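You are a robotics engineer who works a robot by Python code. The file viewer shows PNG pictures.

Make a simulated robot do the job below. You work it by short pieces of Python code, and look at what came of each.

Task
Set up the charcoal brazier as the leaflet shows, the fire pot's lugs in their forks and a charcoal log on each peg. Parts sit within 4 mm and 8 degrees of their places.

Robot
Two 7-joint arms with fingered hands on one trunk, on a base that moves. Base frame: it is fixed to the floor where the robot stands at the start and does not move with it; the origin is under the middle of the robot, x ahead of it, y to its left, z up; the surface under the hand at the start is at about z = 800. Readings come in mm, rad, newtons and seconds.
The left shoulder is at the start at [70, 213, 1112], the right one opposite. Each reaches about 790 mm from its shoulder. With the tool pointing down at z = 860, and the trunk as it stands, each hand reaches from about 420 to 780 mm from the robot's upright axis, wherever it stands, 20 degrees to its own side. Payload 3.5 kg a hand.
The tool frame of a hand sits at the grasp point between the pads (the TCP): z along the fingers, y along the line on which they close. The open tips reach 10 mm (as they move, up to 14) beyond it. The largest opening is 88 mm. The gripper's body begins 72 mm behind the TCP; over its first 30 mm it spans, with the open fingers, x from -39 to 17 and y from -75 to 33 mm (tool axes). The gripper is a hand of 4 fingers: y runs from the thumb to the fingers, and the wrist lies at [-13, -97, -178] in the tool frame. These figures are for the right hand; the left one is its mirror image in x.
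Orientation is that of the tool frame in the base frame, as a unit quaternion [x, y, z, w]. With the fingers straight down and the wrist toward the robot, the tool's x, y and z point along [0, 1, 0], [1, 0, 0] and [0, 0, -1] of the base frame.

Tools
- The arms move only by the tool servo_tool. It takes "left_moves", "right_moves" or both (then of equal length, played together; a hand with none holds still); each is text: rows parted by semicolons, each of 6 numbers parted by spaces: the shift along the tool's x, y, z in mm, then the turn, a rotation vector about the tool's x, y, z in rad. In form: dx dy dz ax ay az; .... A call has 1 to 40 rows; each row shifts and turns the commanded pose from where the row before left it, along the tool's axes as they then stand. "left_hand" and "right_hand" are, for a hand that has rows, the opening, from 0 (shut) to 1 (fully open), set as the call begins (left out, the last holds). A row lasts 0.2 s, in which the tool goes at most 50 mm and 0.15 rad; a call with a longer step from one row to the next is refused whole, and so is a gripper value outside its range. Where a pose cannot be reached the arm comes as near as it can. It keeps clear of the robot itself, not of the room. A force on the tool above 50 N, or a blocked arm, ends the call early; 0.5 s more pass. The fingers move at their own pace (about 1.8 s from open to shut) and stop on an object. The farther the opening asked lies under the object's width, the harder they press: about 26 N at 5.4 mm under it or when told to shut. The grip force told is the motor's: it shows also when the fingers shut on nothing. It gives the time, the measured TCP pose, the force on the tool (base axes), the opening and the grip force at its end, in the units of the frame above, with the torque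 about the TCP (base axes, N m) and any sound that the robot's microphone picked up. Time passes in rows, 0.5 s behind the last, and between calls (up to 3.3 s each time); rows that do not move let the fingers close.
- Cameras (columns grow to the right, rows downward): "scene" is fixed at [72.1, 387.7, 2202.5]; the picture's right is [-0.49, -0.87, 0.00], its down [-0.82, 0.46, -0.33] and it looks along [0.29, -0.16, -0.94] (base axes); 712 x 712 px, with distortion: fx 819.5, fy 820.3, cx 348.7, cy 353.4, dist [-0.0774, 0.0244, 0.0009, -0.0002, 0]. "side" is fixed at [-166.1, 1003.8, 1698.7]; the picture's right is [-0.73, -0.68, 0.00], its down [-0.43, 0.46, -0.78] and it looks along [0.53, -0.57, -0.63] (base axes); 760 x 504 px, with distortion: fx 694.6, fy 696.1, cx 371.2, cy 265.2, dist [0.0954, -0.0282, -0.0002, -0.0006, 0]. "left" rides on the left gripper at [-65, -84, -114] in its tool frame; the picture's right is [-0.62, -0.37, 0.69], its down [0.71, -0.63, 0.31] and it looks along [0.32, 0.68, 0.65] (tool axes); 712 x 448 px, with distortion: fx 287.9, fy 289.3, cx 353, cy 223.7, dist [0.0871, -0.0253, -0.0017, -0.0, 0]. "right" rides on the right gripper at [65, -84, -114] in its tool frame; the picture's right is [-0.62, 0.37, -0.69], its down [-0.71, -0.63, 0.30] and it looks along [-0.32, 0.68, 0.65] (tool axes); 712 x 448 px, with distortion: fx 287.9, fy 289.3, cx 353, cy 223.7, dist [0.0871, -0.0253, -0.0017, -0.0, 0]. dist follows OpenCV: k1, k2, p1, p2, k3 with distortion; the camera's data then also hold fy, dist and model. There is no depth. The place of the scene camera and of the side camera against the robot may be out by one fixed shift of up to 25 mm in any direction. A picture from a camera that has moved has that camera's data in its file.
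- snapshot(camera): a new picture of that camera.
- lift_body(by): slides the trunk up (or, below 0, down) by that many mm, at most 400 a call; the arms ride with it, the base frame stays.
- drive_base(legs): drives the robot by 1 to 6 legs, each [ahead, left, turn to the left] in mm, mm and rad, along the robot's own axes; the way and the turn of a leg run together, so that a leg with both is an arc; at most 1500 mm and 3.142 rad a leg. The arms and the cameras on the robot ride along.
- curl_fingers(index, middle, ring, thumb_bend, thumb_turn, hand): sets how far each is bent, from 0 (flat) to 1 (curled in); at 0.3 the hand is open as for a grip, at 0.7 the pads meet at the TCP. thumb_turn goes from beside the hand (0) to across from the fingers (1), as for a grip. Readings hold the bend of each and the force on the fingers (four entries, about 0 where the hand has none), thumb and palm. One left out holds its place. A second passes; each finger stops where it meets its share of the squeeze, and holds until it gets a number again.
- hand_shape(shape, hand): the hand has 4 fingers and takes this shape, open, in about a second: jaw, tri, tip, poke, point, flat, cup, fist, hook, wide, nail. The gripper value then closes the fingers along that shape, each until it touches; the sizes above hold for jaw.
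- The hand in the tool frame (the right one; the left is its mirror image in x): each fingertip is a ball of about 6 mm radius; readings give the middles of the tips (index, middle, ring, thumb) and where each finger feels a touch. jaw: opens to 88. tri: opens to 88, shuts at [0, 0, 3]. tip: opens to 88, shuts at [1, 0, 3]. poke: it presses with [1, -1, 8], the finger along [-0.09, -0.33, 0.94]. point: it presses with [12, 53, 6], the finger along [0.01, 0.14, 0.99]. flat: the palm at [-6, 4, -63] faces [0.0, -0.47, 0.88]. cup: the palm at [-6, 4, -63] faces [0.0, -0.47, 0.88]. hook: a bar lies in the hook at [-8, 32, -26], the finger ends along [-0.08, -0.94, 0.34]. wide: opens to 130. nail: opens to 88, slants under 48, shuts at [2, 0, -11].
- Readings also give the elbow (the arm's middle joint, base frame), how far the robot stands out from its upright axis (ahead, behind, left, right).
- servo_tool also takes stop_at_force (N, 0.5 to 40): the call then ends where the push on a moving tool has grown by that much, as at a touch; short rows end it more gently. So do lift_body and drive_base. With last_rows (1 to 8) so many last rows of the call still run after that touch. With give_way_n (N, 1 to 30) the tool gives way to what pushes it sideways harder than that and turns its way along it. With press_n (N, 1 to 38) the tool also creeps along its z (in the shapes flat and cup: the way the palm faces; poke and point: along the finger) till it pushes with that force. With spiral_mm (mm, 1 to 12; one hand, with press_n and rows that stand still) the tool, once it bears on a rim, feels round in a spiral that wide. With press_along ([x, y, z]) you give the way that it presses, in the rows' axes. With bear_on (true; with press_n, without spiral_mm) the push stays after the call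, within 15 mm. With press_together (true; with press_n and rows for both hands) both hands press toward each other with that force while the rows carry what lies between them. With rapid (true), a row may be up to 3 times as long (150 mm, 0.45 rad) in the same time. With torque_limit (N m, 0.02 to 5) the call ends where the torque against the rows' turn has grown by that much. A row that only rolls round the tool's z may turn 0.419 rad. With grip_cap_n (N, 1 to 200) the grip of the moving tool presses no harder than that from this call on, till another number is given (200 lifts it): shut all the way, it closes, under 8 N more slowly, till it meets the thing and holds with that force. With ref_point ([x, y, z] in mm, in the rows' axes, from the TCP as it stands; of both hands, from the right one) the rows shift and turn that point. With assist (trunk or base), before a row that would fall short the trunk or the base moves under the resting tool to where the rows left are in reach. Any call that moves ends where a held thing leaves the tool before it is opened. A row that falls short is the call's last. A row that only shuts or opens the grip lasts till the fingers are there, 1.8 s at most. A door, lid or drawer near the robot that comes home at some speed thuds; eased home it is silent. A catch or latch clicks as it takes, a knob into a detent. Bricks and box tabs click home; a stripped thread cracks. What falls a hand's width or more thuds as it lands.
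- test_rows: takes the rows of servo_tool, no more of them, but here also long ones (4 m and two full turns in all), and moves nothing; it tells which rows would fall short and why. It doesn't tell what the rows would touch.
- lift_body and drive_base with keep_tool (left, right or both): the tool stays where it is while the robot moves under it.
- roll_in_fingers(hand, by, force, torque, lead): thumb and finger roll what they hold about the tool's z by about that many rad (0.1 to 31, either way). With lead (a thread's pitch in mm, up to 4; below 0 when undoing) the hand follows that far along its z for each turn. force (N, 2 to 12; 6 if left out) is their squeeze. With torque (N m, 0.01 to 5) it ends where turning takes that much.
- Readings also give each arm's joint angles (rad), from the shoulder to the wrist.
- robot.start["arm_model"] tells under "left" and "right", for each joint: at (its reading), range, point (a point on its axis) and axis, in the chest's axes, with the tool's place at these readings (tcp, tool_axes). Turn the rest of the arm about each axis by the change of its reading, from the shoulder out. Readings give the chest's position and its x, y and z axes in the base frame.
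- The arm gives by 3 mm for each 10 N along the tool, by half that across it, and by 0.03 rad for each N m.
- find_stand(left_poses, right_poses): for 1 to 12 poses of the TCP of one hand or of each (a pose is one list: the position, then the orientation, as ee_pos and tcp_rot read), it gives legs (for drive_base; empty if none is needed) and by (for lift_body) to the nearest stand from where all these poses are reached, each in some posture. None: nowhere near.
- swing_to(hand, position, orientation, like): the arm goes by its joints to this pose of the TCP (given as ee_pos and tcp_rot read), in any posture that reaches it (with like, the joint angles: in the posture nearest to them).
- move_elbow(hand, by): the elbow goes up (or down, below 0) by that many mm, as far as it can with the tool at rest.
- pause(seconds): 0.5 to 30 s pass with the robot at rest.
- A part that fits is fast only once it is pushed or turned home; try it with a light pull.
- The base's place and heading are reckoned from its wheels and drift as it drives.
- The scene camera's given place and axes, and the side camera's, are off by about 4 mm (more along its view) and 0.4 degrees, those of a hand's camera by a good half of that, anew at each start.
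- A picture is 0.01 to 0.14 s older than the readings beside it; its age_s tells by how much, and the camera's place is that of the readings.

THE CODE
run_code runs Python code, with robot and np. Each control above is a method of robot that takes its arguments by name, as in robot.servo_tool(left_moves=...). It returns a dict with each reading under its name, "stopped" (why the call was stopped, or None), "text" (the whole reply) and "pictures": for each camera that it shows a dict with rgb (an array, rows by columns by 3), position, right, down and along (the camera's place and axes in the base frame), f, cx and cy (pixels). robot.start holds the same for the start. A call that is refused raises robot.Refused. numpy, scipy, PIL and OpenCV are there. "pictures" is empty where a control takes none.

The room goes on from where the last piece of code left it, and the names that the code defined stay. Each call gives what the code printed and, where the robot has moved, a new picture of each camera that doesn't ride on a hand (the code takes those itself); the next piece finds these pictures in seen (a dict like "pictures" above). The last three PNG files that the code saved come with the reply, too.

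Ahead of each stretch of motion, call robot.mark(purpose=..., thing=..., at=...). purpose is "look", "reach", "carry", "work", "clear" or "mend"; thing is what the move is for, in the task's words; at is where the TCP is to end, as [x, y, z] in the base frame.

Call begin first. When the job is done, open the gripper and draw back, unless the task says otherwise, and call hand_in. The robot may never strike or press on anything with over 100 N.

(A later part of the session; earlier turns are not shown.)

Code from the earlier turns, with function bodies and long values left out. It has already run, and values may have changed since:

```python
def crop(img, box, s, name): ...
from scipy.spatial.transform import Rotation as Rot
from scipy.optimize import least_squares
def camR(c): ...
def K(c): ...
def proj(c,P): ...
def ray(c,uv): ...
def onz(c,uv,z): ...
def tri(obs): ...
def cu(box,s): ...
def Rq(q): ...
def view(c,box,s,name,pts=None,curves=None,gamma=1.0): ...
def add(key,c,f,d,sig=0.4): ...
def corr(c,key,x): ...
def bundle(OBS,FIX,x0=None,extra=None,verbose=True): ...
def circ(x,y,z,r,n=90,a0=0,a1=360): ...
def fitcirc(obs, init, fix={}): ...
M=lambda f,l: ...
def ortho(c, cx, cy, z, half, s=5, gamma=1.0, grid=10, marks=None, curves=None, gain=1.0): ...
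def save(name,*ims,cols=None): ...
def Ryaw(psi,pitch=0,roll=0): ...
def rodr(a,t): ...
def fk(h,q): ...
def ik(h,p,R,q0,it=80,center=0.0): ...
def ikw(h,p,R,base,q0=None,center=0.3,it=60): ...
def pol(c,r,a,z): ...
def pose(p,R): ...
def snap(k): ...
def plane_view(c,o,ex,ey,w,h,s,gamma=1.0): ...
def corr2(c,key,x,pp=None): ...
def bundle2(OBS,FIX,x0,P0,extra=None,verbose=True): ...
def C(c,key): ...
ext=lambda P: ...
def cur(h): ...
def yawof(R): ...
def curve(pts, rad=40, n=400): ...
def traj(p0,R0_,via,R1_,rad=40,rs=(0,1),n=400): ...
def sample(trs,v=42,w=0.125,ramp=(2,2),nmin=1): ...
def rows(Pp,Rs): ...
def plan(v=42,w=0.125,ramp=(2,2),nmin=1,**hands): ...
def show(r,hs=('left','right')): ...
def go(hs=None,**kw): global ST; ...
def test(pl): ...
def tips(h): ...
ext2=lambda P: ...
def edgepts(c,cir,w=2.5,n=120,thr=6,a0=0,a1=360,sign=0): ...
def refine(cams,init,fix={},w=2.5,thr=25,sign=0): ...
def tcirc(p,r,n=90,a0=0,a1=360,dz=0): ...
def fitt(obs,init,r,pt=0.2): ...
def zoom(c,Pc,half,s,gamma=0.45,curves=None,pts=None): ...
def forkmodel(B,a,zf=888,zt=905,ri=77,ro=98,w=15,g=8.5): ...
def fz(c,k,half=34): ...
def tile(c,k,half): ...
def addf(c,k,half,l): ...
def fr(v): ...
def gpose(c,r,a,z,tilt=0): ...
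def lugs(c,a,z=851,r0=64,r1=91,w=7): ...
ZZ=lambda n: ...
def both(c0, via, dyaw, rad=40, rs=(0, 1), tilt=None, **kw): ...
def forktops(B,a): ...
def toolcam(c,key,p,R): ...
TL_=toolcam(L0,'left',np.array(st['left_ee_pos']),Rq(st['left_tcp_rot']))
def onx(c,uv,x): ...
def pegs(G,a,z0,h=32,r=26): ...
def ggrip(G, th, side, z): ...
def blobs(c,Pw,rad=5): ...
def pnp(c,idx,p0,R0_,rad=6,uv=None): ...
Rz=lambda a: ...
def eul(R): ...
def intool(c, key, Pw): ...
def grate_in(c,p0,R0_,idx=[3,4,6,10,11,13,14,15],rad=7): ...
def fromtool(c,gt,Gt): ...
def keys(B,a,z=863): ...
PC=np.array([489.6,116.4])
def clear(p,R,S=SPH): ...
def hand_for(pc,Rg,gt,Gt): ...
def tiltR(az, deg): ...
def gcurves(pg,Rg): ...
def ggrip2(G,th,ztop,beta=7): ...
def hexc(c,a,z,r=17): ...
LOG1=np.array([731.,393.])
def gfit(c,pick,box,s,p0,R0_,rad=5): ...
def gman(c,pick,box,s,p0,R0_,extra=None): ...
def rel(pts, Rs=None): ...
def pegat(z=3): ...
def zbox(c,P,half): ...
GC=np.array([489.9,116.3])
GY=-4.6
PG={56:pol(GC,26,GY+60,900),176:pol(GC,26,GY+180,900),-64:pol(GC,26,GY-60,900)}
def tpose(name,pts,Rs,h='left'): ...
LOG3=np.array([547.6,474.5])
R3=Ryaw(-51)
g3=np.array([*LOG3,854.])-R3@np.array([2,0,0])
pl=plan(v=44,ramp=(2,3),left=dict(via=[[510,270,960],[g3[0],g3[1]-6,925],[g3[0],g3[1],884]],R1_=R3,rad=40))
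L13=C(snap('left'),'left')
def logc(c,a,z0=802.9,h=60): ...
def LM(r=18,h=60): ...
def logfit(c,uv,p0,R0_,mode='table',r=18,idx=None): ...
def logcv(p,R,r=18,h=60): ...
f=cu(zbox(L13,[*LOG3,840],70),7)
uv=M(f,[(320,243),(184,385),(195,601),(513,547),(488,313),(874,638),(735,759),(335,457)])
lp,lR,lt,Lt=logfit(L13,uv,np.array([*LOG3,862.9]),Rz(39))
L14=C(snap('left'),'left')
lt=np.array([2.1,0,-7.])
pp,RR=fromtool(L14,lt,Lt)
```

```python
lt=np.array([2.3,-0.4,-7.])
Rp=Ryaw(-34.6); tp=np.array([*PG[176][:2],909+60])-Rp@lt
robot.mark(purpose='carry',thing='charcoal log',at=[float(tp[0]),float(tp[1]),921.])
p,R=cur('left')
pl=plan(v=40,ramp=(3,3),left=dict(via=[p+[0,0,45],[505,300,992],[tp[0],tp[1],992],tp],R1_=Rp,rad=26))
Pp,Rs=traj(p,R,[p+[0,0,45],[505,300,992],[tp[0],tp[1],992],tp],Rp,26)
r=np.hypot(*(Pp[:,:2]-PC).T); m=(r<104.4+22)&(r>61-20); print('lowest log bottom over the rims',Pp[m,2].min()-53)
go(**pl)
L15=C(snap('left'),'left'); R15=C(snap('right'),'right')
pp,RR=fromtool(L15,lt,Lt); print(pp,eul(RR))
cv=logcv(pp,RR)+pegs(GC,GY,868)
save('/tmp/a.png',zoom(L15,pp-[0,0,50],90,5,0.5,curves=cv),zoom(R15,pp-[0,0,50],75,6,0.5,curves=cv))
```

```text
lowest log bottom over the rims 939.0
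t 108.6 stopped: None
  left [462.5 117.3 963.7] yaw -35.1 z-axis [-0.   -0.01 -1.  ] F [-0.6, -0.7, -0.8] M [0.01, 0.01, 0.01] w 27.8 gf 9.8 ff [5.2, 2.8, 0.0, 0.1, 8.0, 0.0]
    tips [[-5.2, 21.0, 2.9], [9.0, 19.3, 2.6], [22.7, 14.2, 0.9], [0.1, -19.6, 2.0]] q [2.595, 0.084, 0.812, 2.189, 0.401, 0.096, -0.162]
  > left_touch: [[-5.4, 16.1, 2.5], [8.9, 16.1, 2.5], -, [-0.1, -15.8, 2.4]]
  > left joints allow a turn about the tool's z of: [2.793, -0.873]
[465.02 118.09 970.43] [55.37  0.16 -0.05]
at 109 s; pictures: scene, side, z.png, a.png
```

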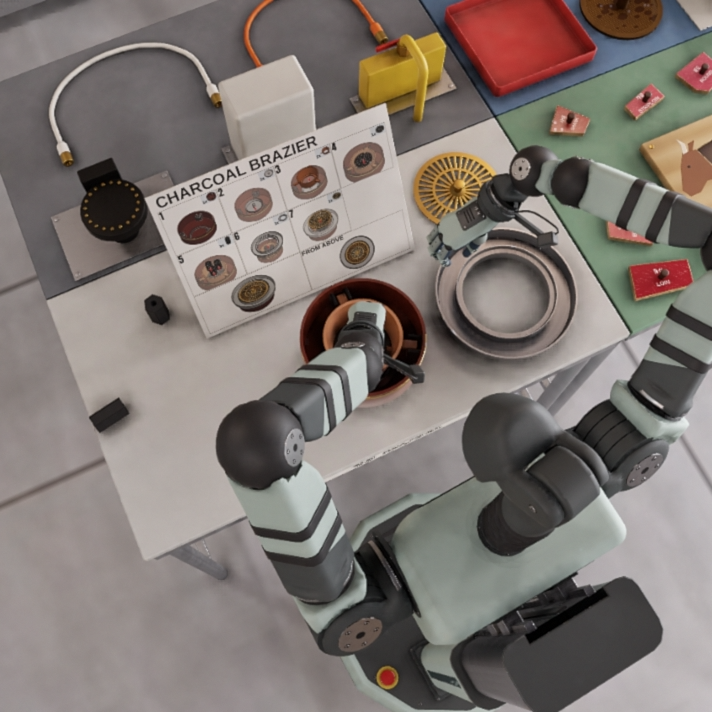

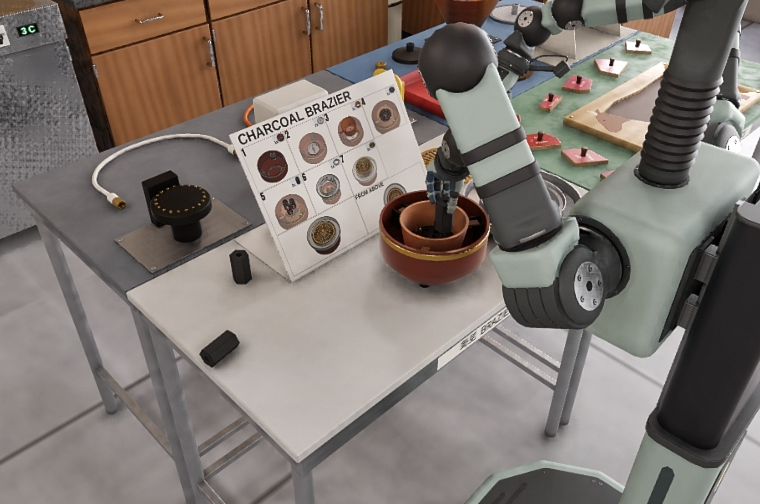

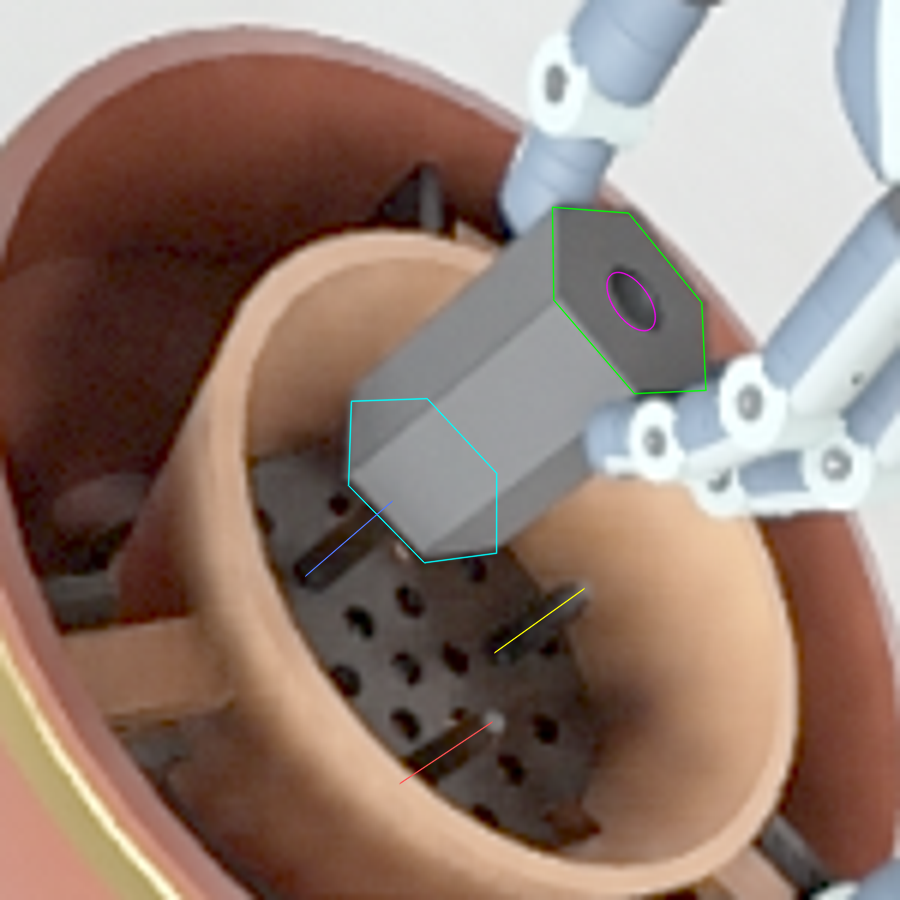

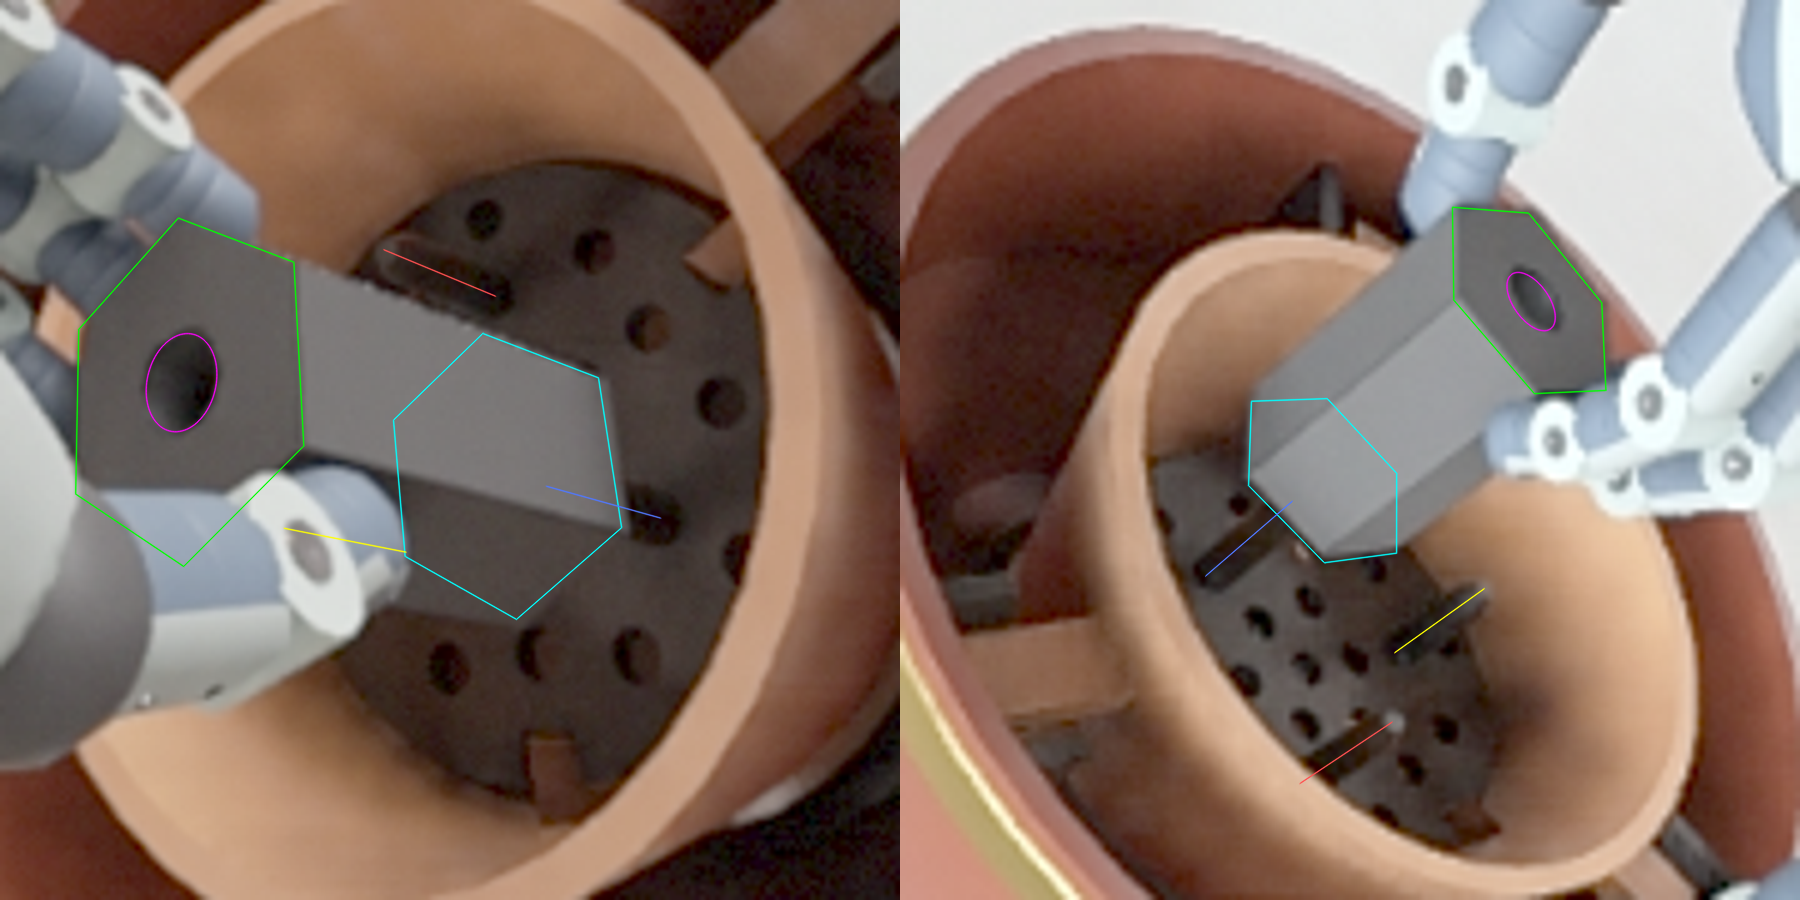

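```python
p,R=cur('left')
off=np.array([-0.3,0.5,0])
zs=[3,7,11,15,20,25,30,35,39,42,44.5]
go(left_moves=rel([p+off-[0,0,z] for z in zs]),stop_at_force=2.5)
R16=C(snap('right'),'right'); L16=C(snap('left'),'left')
pp=np.array([*PG[176][:2],928]); RR=Rz(GY+60)
cv=logcv(pp,RR)
save('/tmp/a.png',zoom(L16,pp-[0,0,20],90,5,0.5,curves=cv),zoom(R16,pp-[0,0,20],75,6,0.5,curves=cv))
```

```text
t 111.5 stopped: stopped in row 11 (left hand): the force on the tool changed by as much as was asked; the commanded pose now lies on the row's line, as far along as the tool got
  left [460.8 117.  921.2] yaw -35.0 z-axis [-0.   -0.01 -1.  ] F [1.2, 0.0, -0.2] M [0.0, 0.0, -0.05] w 27.9 gf 9.7 ff [5.8, 3.3, 0.0, 0.1, 8.4, 0.0]
    tips [[-5.2, 21.0, 2.9], [9.9, 20.7, 2.8], [22.7, 14.2, 0.9], [0.1, -19.6, 2.0]] q [2.478, 0.038, 0.777, 2.201, 0.396, 0.239, -0.173]
  > left_touch: [[-5.0, 16.6, 2.9], [10.3, 15.5, 3.7], -, [0.2, -15.7, 2.3]]
  > left joints allow a turn about the tool's z of: [2.793, -0.524]
  > stopped in row 11 (left hand): the force on the tool changed by as much as was asked; the commanded pose now lies on the row's line, as far along as the tool got
at 112 s; pictures: scene, side, z.png, a.png
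```

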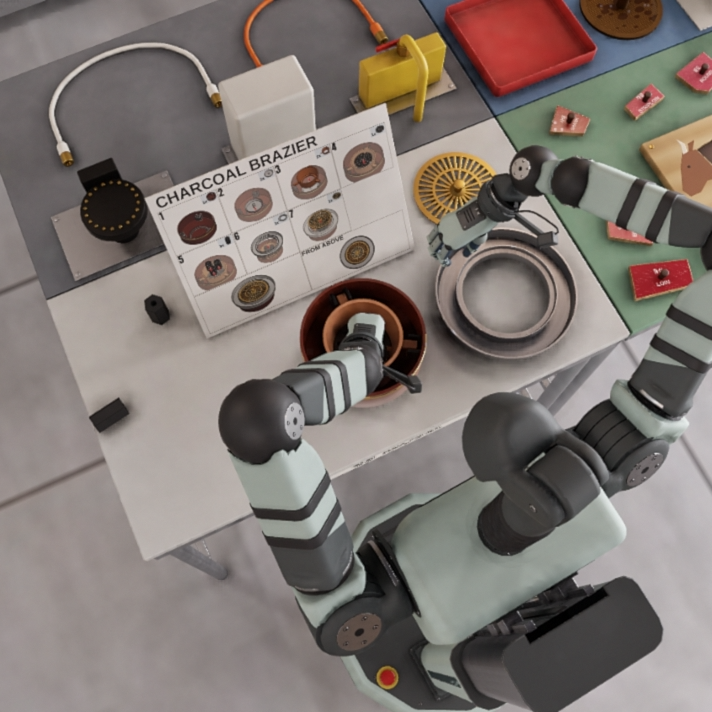

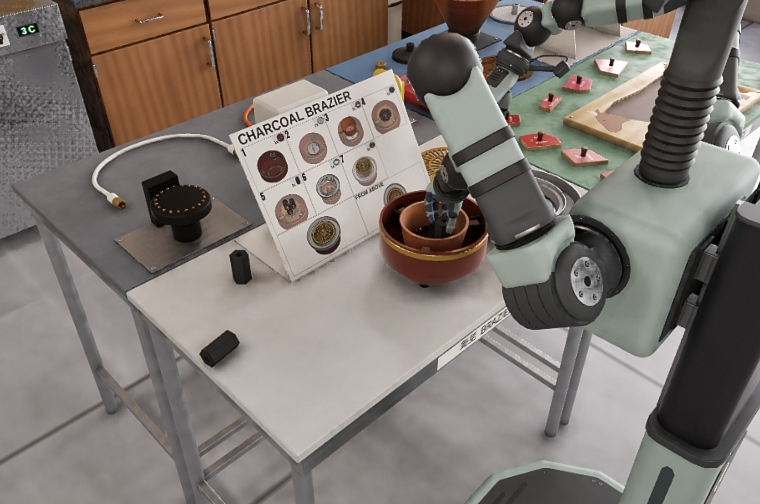

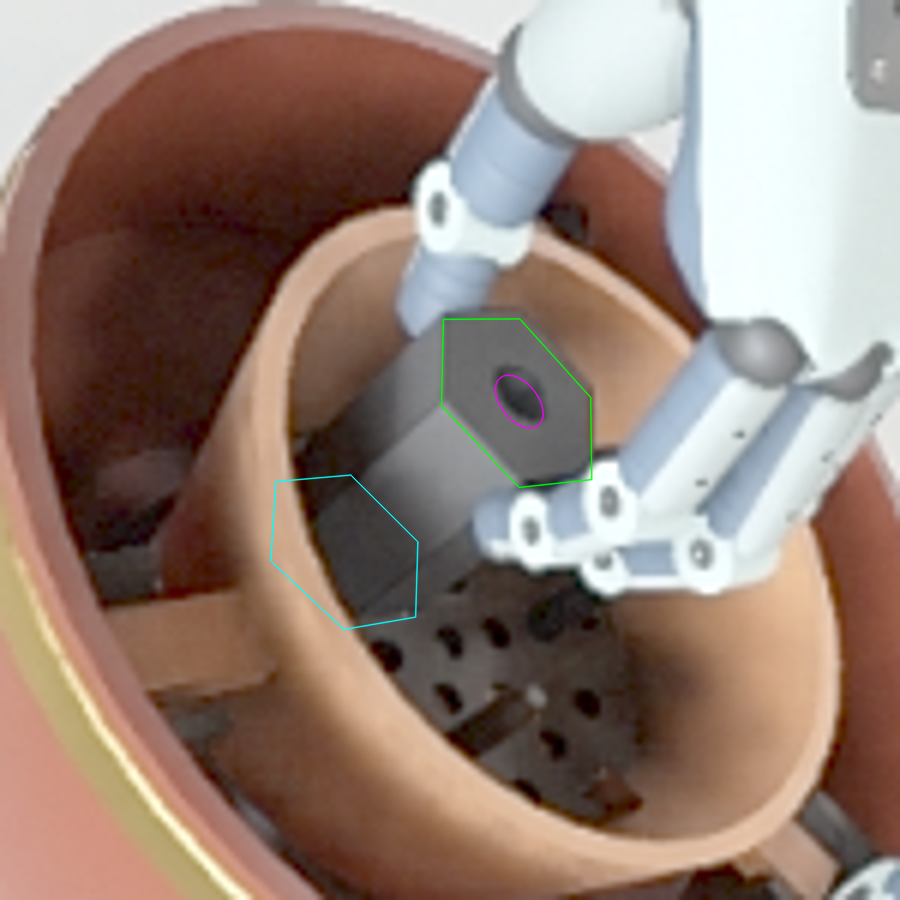

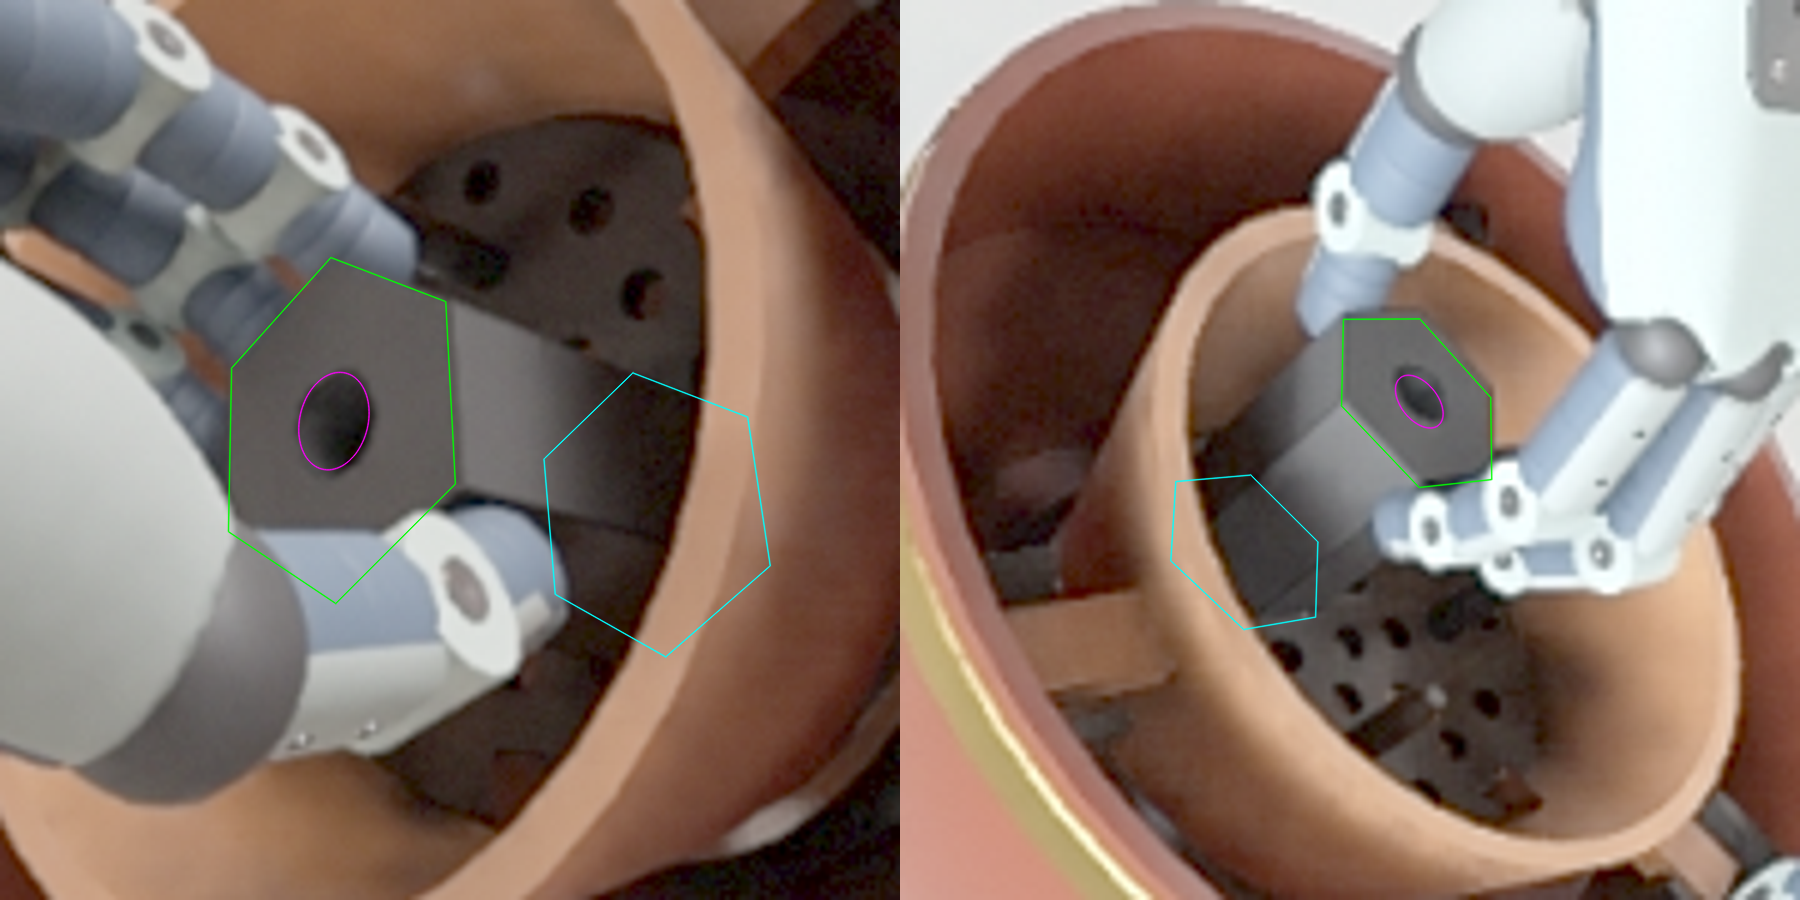

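```python
R1=Ryaw(12); g1=np.array([*LOG1,856.])-R1@np.array([2,0,0])
p,R=cur('left')
robot.mark(purpose='clear',thing='charcoal log',at=[float(p[0]),float(p[1]),955.])
go(left_moves=ZZ(2)+'; 0 0 -6 0 0 0; 0 0 -14 0 0 0',left_hand=0.48)
robot.mark(purpose='reach',thing='charcoal log',at=[float(x) for x in g1])
p,R=cur('left')
pl=plan(v=44,ramp=(1,3),left=dict(via=[p+[5,8,26],[590,320,965],[g1[0]-25,g1[1],925],[g1[0],g1[1],900],[g1[0],g1[1],882]],R1_=R1,rad=40))
go(**pl,left_hand=0.56)
L17=C(snap('left'),'left'); R17=C(snap('right'),'right')
pp=np.array([*LOG1,862.9]); RR=Rz(-18)
save('/tmp/b.png',zoom(L17,pp-[0,0,25],70,7,0.5,curves=logcv(pp,RR)))
```

```text
t 113.8 stopped: None
  left [462.1 118.4 941.6] yaw -35.0 z-axis [-0.   -0.01 -1.  ] F [0.1, -0.2, -0.2] M [0.0, -0.01, -0.04] w 41.2 gf 0.1 ff [0.0, 0.0, 0.0, 0.0, 0.0, 0.0]
    tips [[-5.2, 26.9, 3.1], [9.1, 27.3, 2.4], [22.2, 27.1, 1.1], [0.2, -28.4, 3.3]] q [2.532, 0.066, 0.794, 2.201, 0.401, 0.176, -0.171]
  > left joints allow a turn about the tool's z of: [2.793, -0.698]
t 117.1 stopped: None
  left [729.  392.4 882.6] yaw 12.2 z-axis [-0.  0. -1.] F [0.1, -1.1, 0.9] M [-0.04, 0.01, 0.01] w 48.6 gf 0.1 ff [0.0, 0.0, 0.0, 0.0, 0.0, 0.0]
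    tips [[-4.5, 31.4, 3.3], [8.9, 31.5, 2.2], [22.8, 31.1, 0.9], [-0.7, -31.5, 3.2]] q [2.046, 0.241, 0.377, 1.204, 0.464, -0.14, -0.216]
  > left joints allow a turn about the tool's z of: [1.222, -0.873]
at 117 s; pictures: scene, side, z.png, b.png
```

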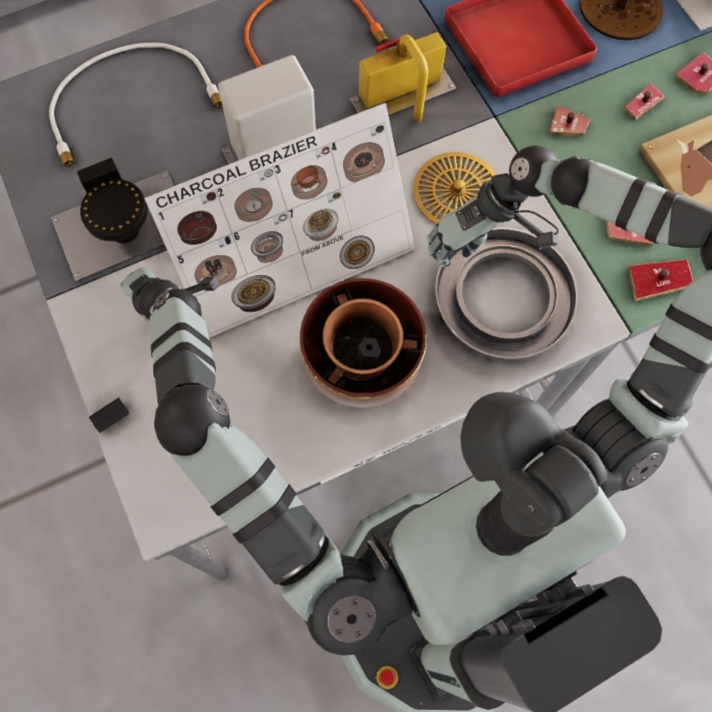

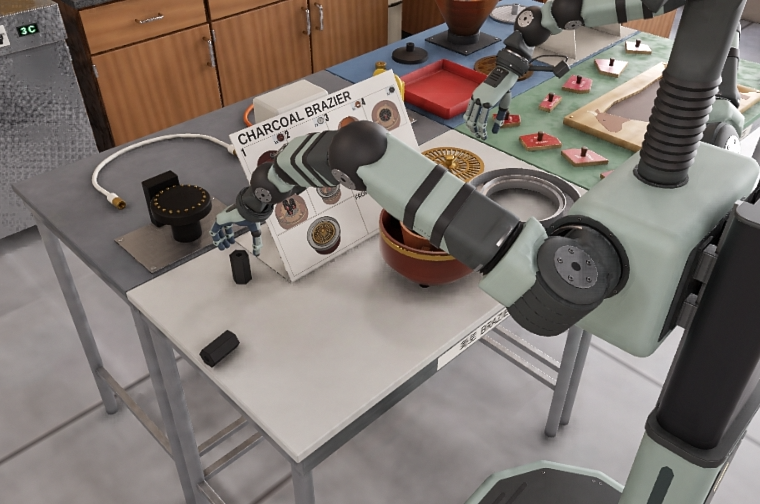

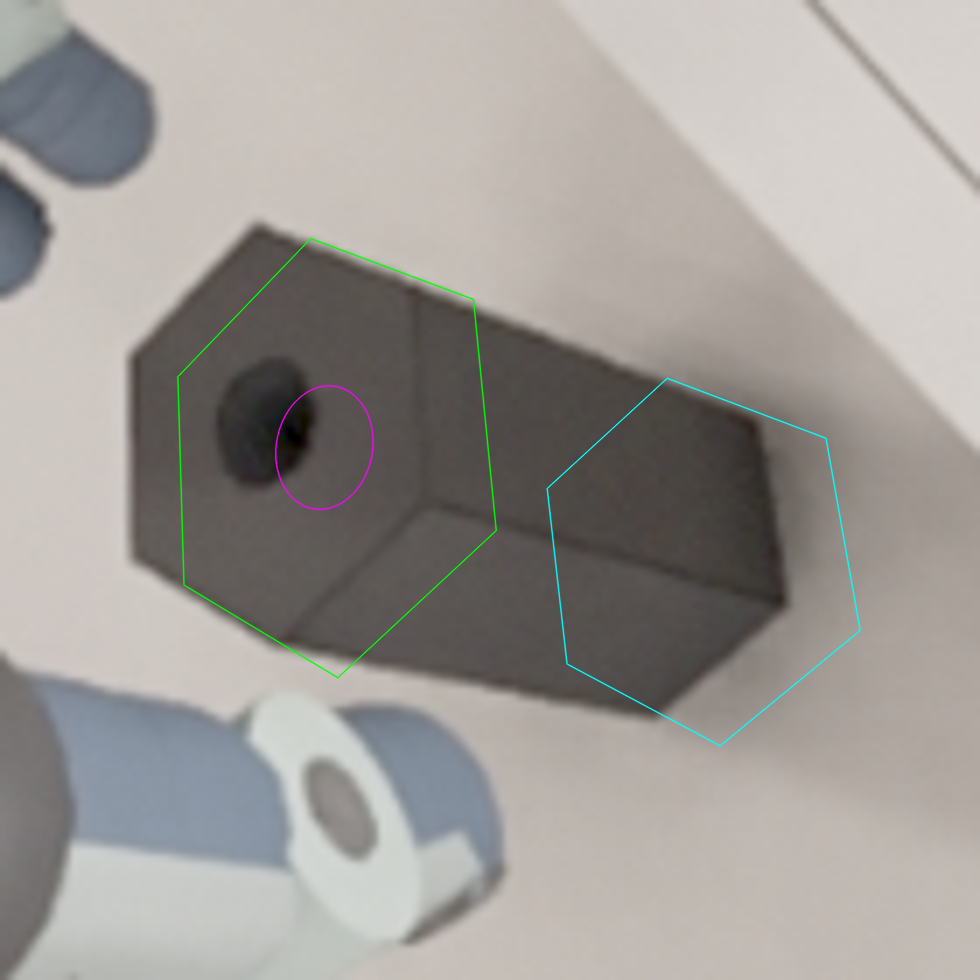

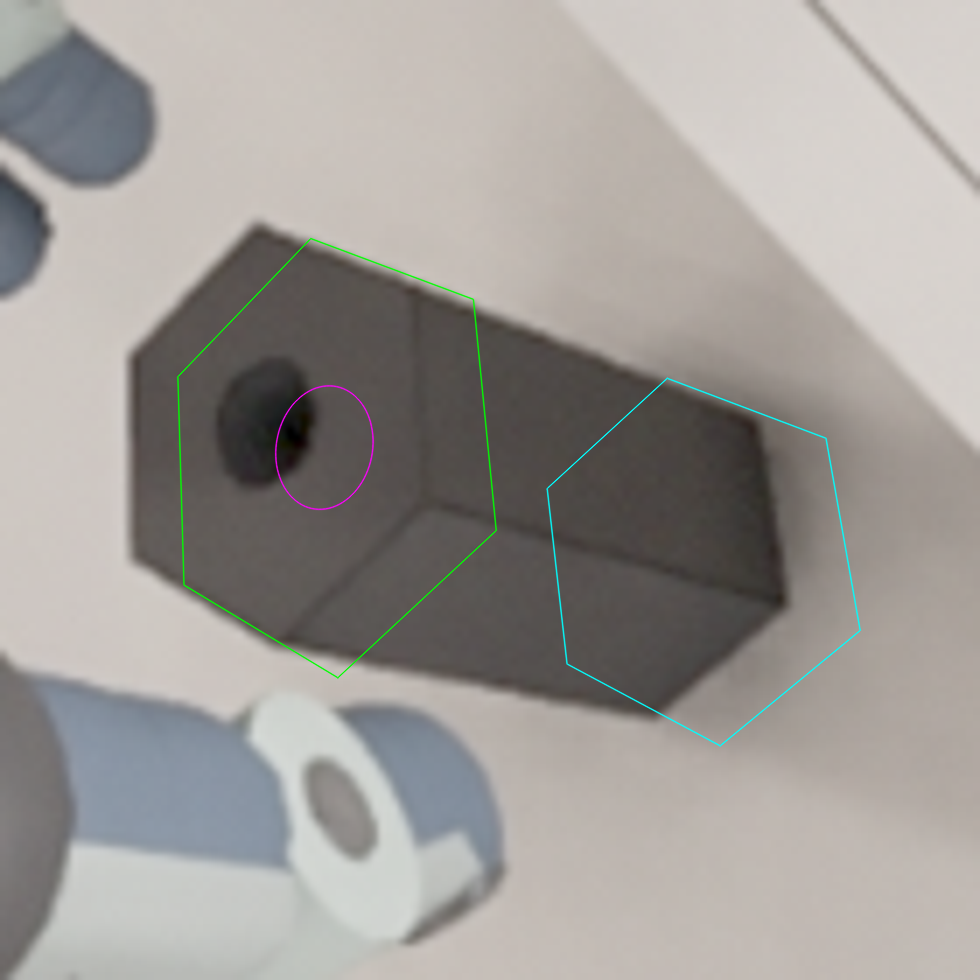

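```python
f=cu(zbox(L17,pp-[0,0,25],70),7)
uv=M(f,[(258,220),(130,356),(132,560),(282,643),(428,503),(414,288),(756,420),(789,604),(657,717),(267,423)])
_=logfit(L17,uv,pp+[4,4,0],RR,'z')
lp,lR,lt,Lt=logfit(L17,uv,pp+[4,4,0],RR)
Sd=C(seen['side'],'side')
save('/tmp/b.png',zoom(Sd,lp-[0,0,25],30,12,0.5,curves=logcv(lp,lR)),zoom(R17,[*PG[176][:2],910],60,6,0.5,curves=logcv(np.array([*PG[176][:2],928]),Rz(GY+60))))
```

```text
log [0, 1, 2, 3, 4, 5, 11, 10, 9, 12] [737.1 399.3 860.2] [-18.22   0.    -0.  ] r 18.3 rms 0.36 | in tool [ 4.2  9.4 21.3] axis [ 0.01 -0.   -1.  ] corner [-0.51  0.86 -0.  ]
log [0, 1, 2, 3, 4, 5, 11, 10, 9, 12] [735.7 397.6 862.9] [-18.37   0.    -0.  ] r 17.9 rms 0.47 | in tool [ 2.9  7.7 18.6] axis [ 0.01 -0.   -1.  ] corner [-0.51  0.86 -0.  ]
at 117 s; pictures: z.png, b.png
```

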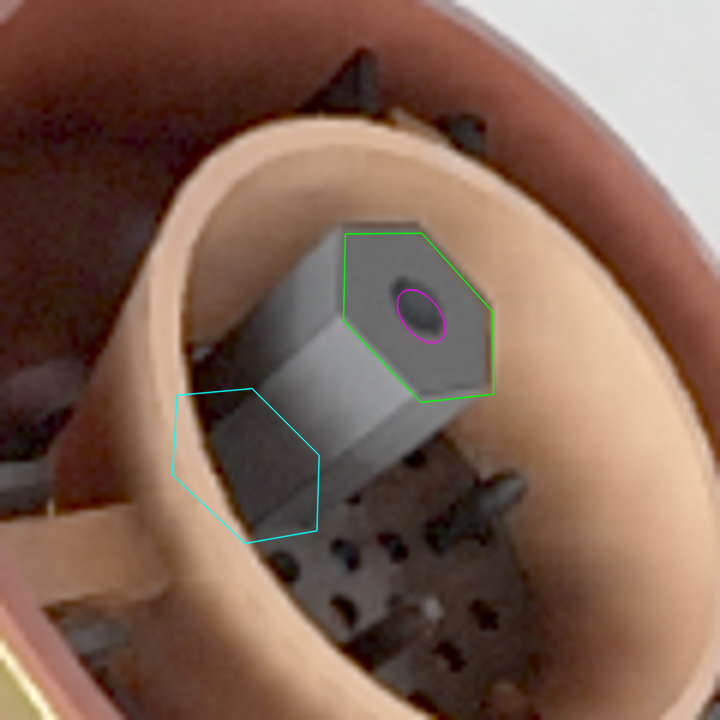

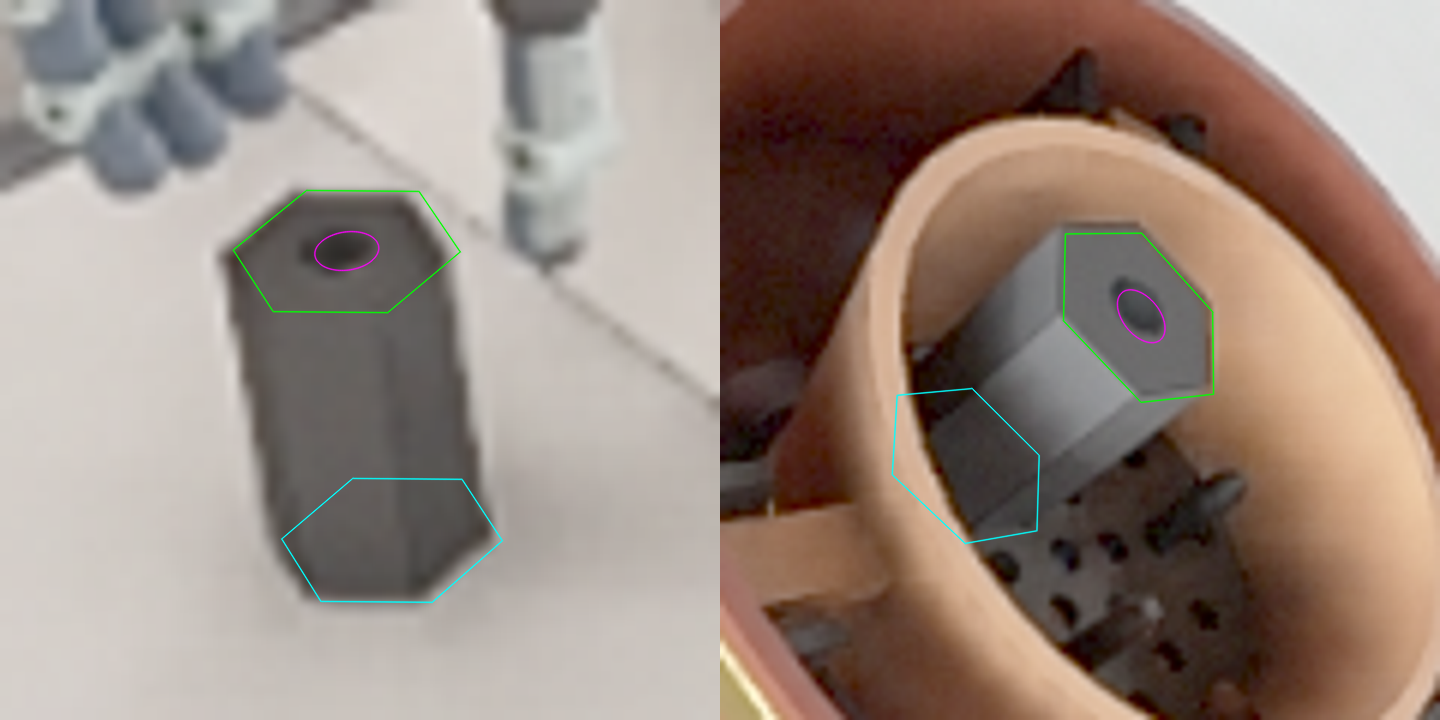

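```python
go(left_moves='0.6 4 3 0 0 0; 0.5 3.8 9 0 0 0; 0.1 0.5 10 0 0 0; 0 0 4 0 0 0')
go(left_moves=ZZ(4),left_hand=0.26,grip_cap_n=10)
L18=C(snap('left'),'left')
lt=np.array([2.1,0,-6.5]); pp,RR=fromtool(L18,lt,Lt)
save('/tmp/b.png',zoom(L18,pp-[0,0,25],80,6,0.5,curves=logcv(pp,RR)))
```

```text
t 118.3 stopped: None
  left [736.9 395.1 855.8] yaw 12.2 z-axis [-0.  0. -1.] F [0.7, -0.4, -1.5] M [0.03, -0.02, -0.01] w 48.6 gf 0.1 ff [0.0, 0.0, 0.0, 0.0, 0.0, 0.0]
    tips [[-4.5, 31.4, 3.3], [8.9, 31.5, 2.2], [22.8, 31.1, 0.9], [-0.7, -31.5, 3.2]] q [1.965, 0.229, 0.37, 1.129, 0.435, -0.134, -0.22]
  > left joints allow a turn about the tool's z of: [1.047, -0.698]
t 119.9 stopped: None
  left [737.  395.6 855.7] yaw 12.2 z-axis [-0.  0. -1.] F [-0.3, -0.2, -0.7] M [-0.05, -0.03, -0.01] w 28.4 gf 9.8 ff [5.6, 3.1, 0.0, 0.1, 8.6, 0.0]
    tips [[-5.5, 20.0, 3.0], [8.9, 21.2, 3.6], [23.2, 15.8, 1.2], [0.6, -19.8, 1.8]] q [1.965, 0.229, 0.37, 1.129, 0.435, -0.134, -0.22]
  > left_mean force: [-0.03, -0.06, 0.23]
  > left_touch: [[-5.1, 16.9, 2.6], [9.3, 15.4, 2.8], -, [-0.5, -15.7, 1.9]]
  > right_mean force: [0.05, 0.0, 0.12]
  > left joints allow a turn about the tool's z of: [1.047, -0.698]
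at 120 s; pictures: scene, side, z.png, b.png
```

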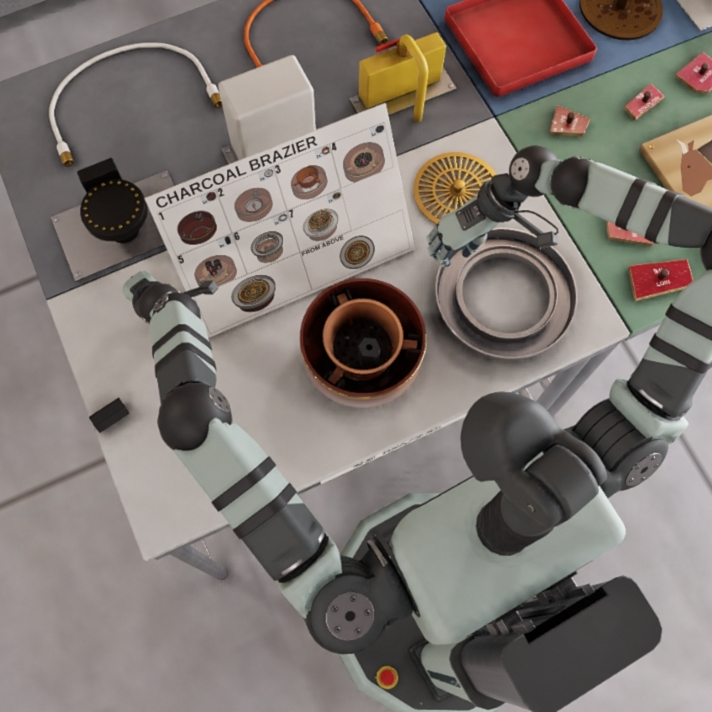

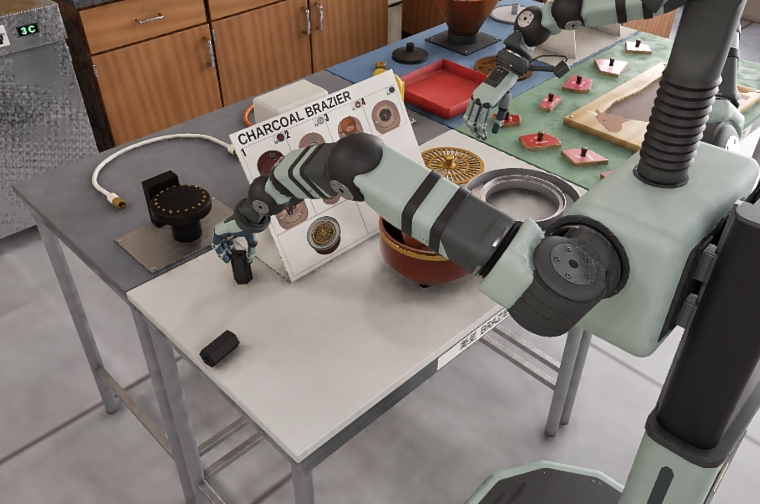

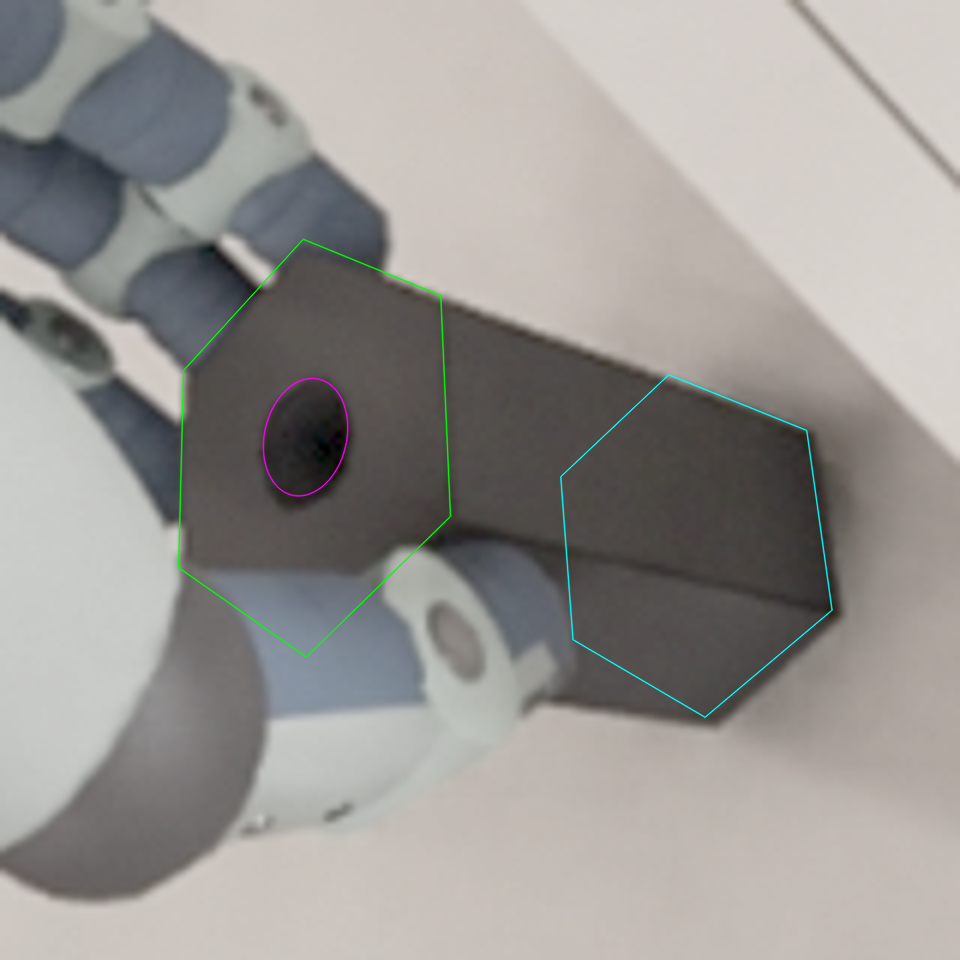

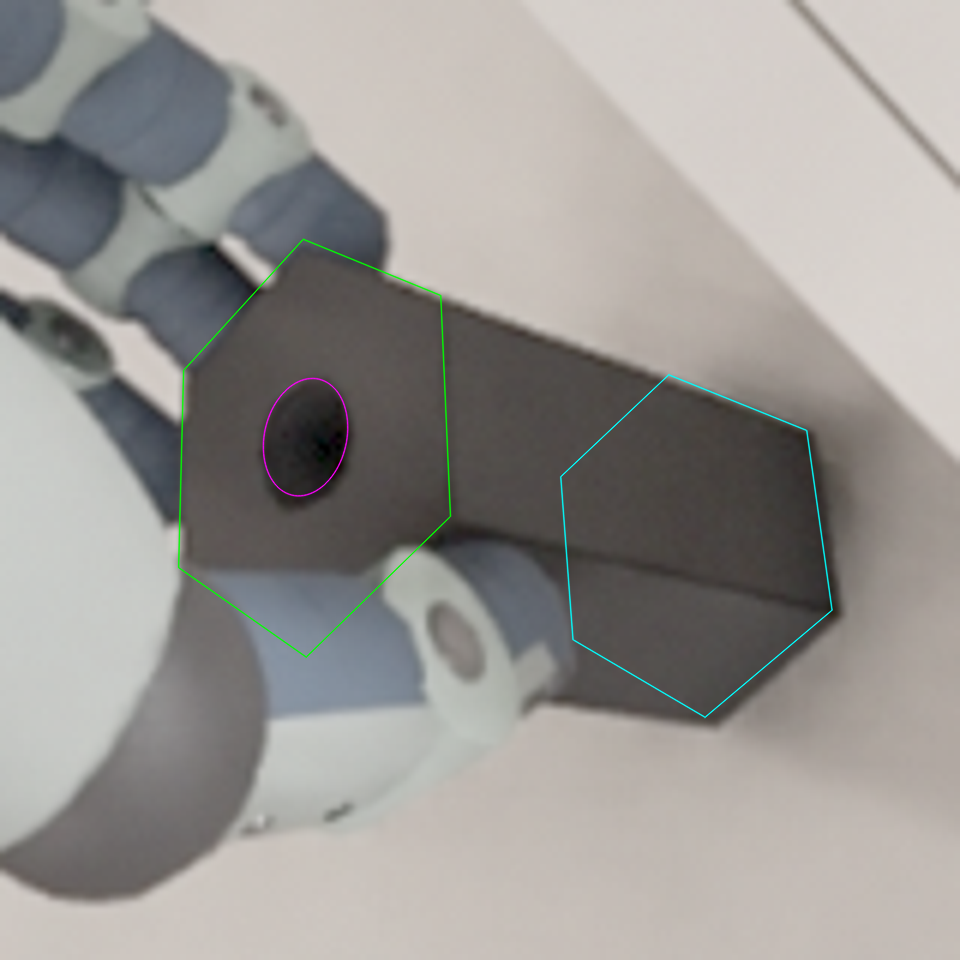

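```python
lt=np.array([2.3,-0.6,-6.5])
Rp=Ryaw(25.4); tp=np.array([*PG[-64][:2],909+60])-Rp@lt
robot.mark(purpose='carry',thing='charcoal log',at=[float(tp[0]),float(tp[1]),921.])
p,R=cur('left'); pr,Rr=cur('right')
via=[p+[-3,2,40],[640,388,955],[535,235,998],[tp[0],tp[1],998],tp]
pl=plan(v=42,ramp=(3,3),left=dict(via=via,R1_=Rp,rad=30),right=dict(via=[pr+[0,-55,0]],R1_=Rr))
Pp,Rs=traj(p,R,via,Rp,30)
r=np.hypot(*(Pp[:,:2]-PC).T); m=(r<104.4+22)&(r>61-20); print('lowest log bottom over the rims',Pp[m,2].min()-53)
test(pl)
```

```text
lowest log bottom over the rims 943.3493246646286
16 rows: every row is in reach
left fingertips at the last pose, as now bent (base frame): [[523.0, 94.0, 961.0], [518.0, 107.0, 961.0], [506.0, 117.0, 963.0], [485.0, 81.0, 962.0]]
right fingertips at the last pose, as now bent (base frame): [[496.0, -91.0, 1026.0], [510.0, -93.0, 1025.0], [524.0, -95.0, 1029.0], [495.0, -126.0, 1026.0]]
at 120 s; pictures: scene, side
```

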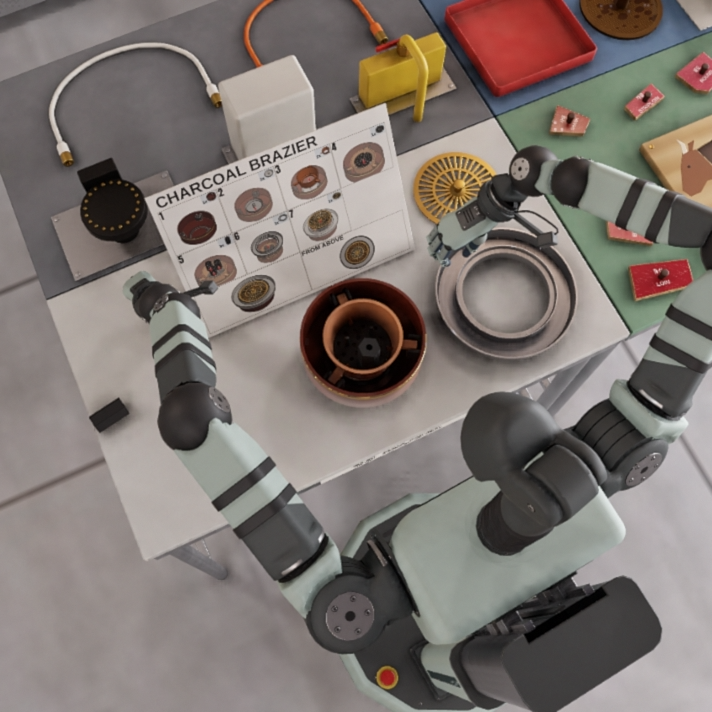

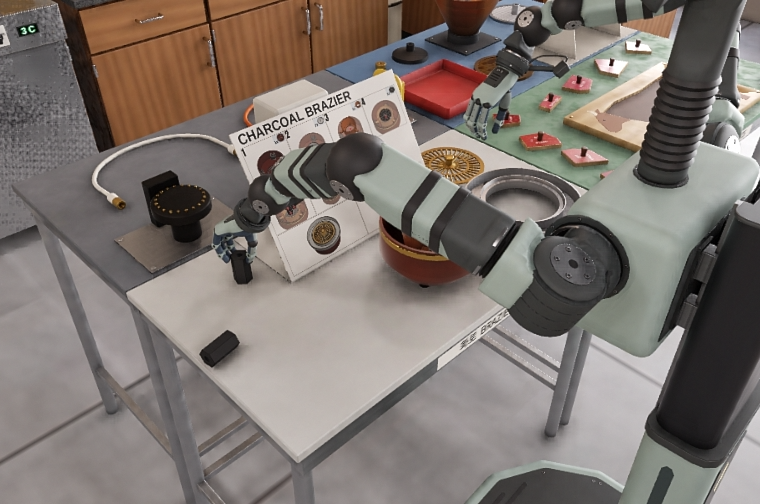

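```python
go(**pl)
L19=C(snap('left'),'left'); R19=C(snap('right'),'right')
pp,RR=fromtool(L19,lt,Lt); print(pp,eul(RR),'bottom',pp-60*RR[:,2],PG[-64])
cv=logcv(pp,RR)+pegs(GC,GY,868)
save('/tmp/a.png',zoom(L19,pp-[0,0,50],90,5,0.5,curves=cv),zoom(R19,pp-[0,0,50],75,6,0.5,curves=cv))
```

```text
t 124.1 stopped: None
  left [503.   87.4 964.4] yaw 25.2 z-axis [ 0.  0. -1.] F [0.2, 0.1, -1.0] M [0.0, 0.0, 0.02] w 28.1 gf 9.6 ff [5.4, 3.2, 0.0, 0.0, 8.5, 0.0]
    tips [[-5.5, 20.0, 3.0], [8.9, 21.2, 3.6], [23.2, 15.8, 1.2], [0.9, -20.4, 2.8]] q [2.297, -0.283, 1.178, 1.642, 1.379, -0.171, 0.679]
  right [ 498.2 -109.4 1029.7] yaw 80.1 z-axis [ 0.01  0.01 -1.  ] F [1.1, 0.3, -0.1] M [0.0, 0.03, -0.02] w 21.7 gf 0.2 ff [0.1, 0.0, 0.0, 0.0, 0.0, 0.1]
    tips [[4.3, 17.0, 2.7], [-9.2, 16.5, 4.7], [-23.7, 17.8, 0.5], [0.2, -18.2, 3.5]] q [2.787, 0.778, 0.239, 1.824, 0.272, -0.935, -1.689]
  > left_touch: [[-5.1, 15.8, 3.6], [9.1, 17.4, 2.7], -, [-0.1, -15.8, 2.3]]
  > left joints allow a turn about the tool's z of: [3.665, 0.0]
  > right joints allow a turn about the tool's z of: [2.094, -2.269]
[500.62  89.22 970.87] [-5.4  -0.31 -0.36] bottom [500.94  88.85 910.87] [501.05  92.81 900.  ]
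at 124 s; pictures: scene, side, z.png, a.png
```

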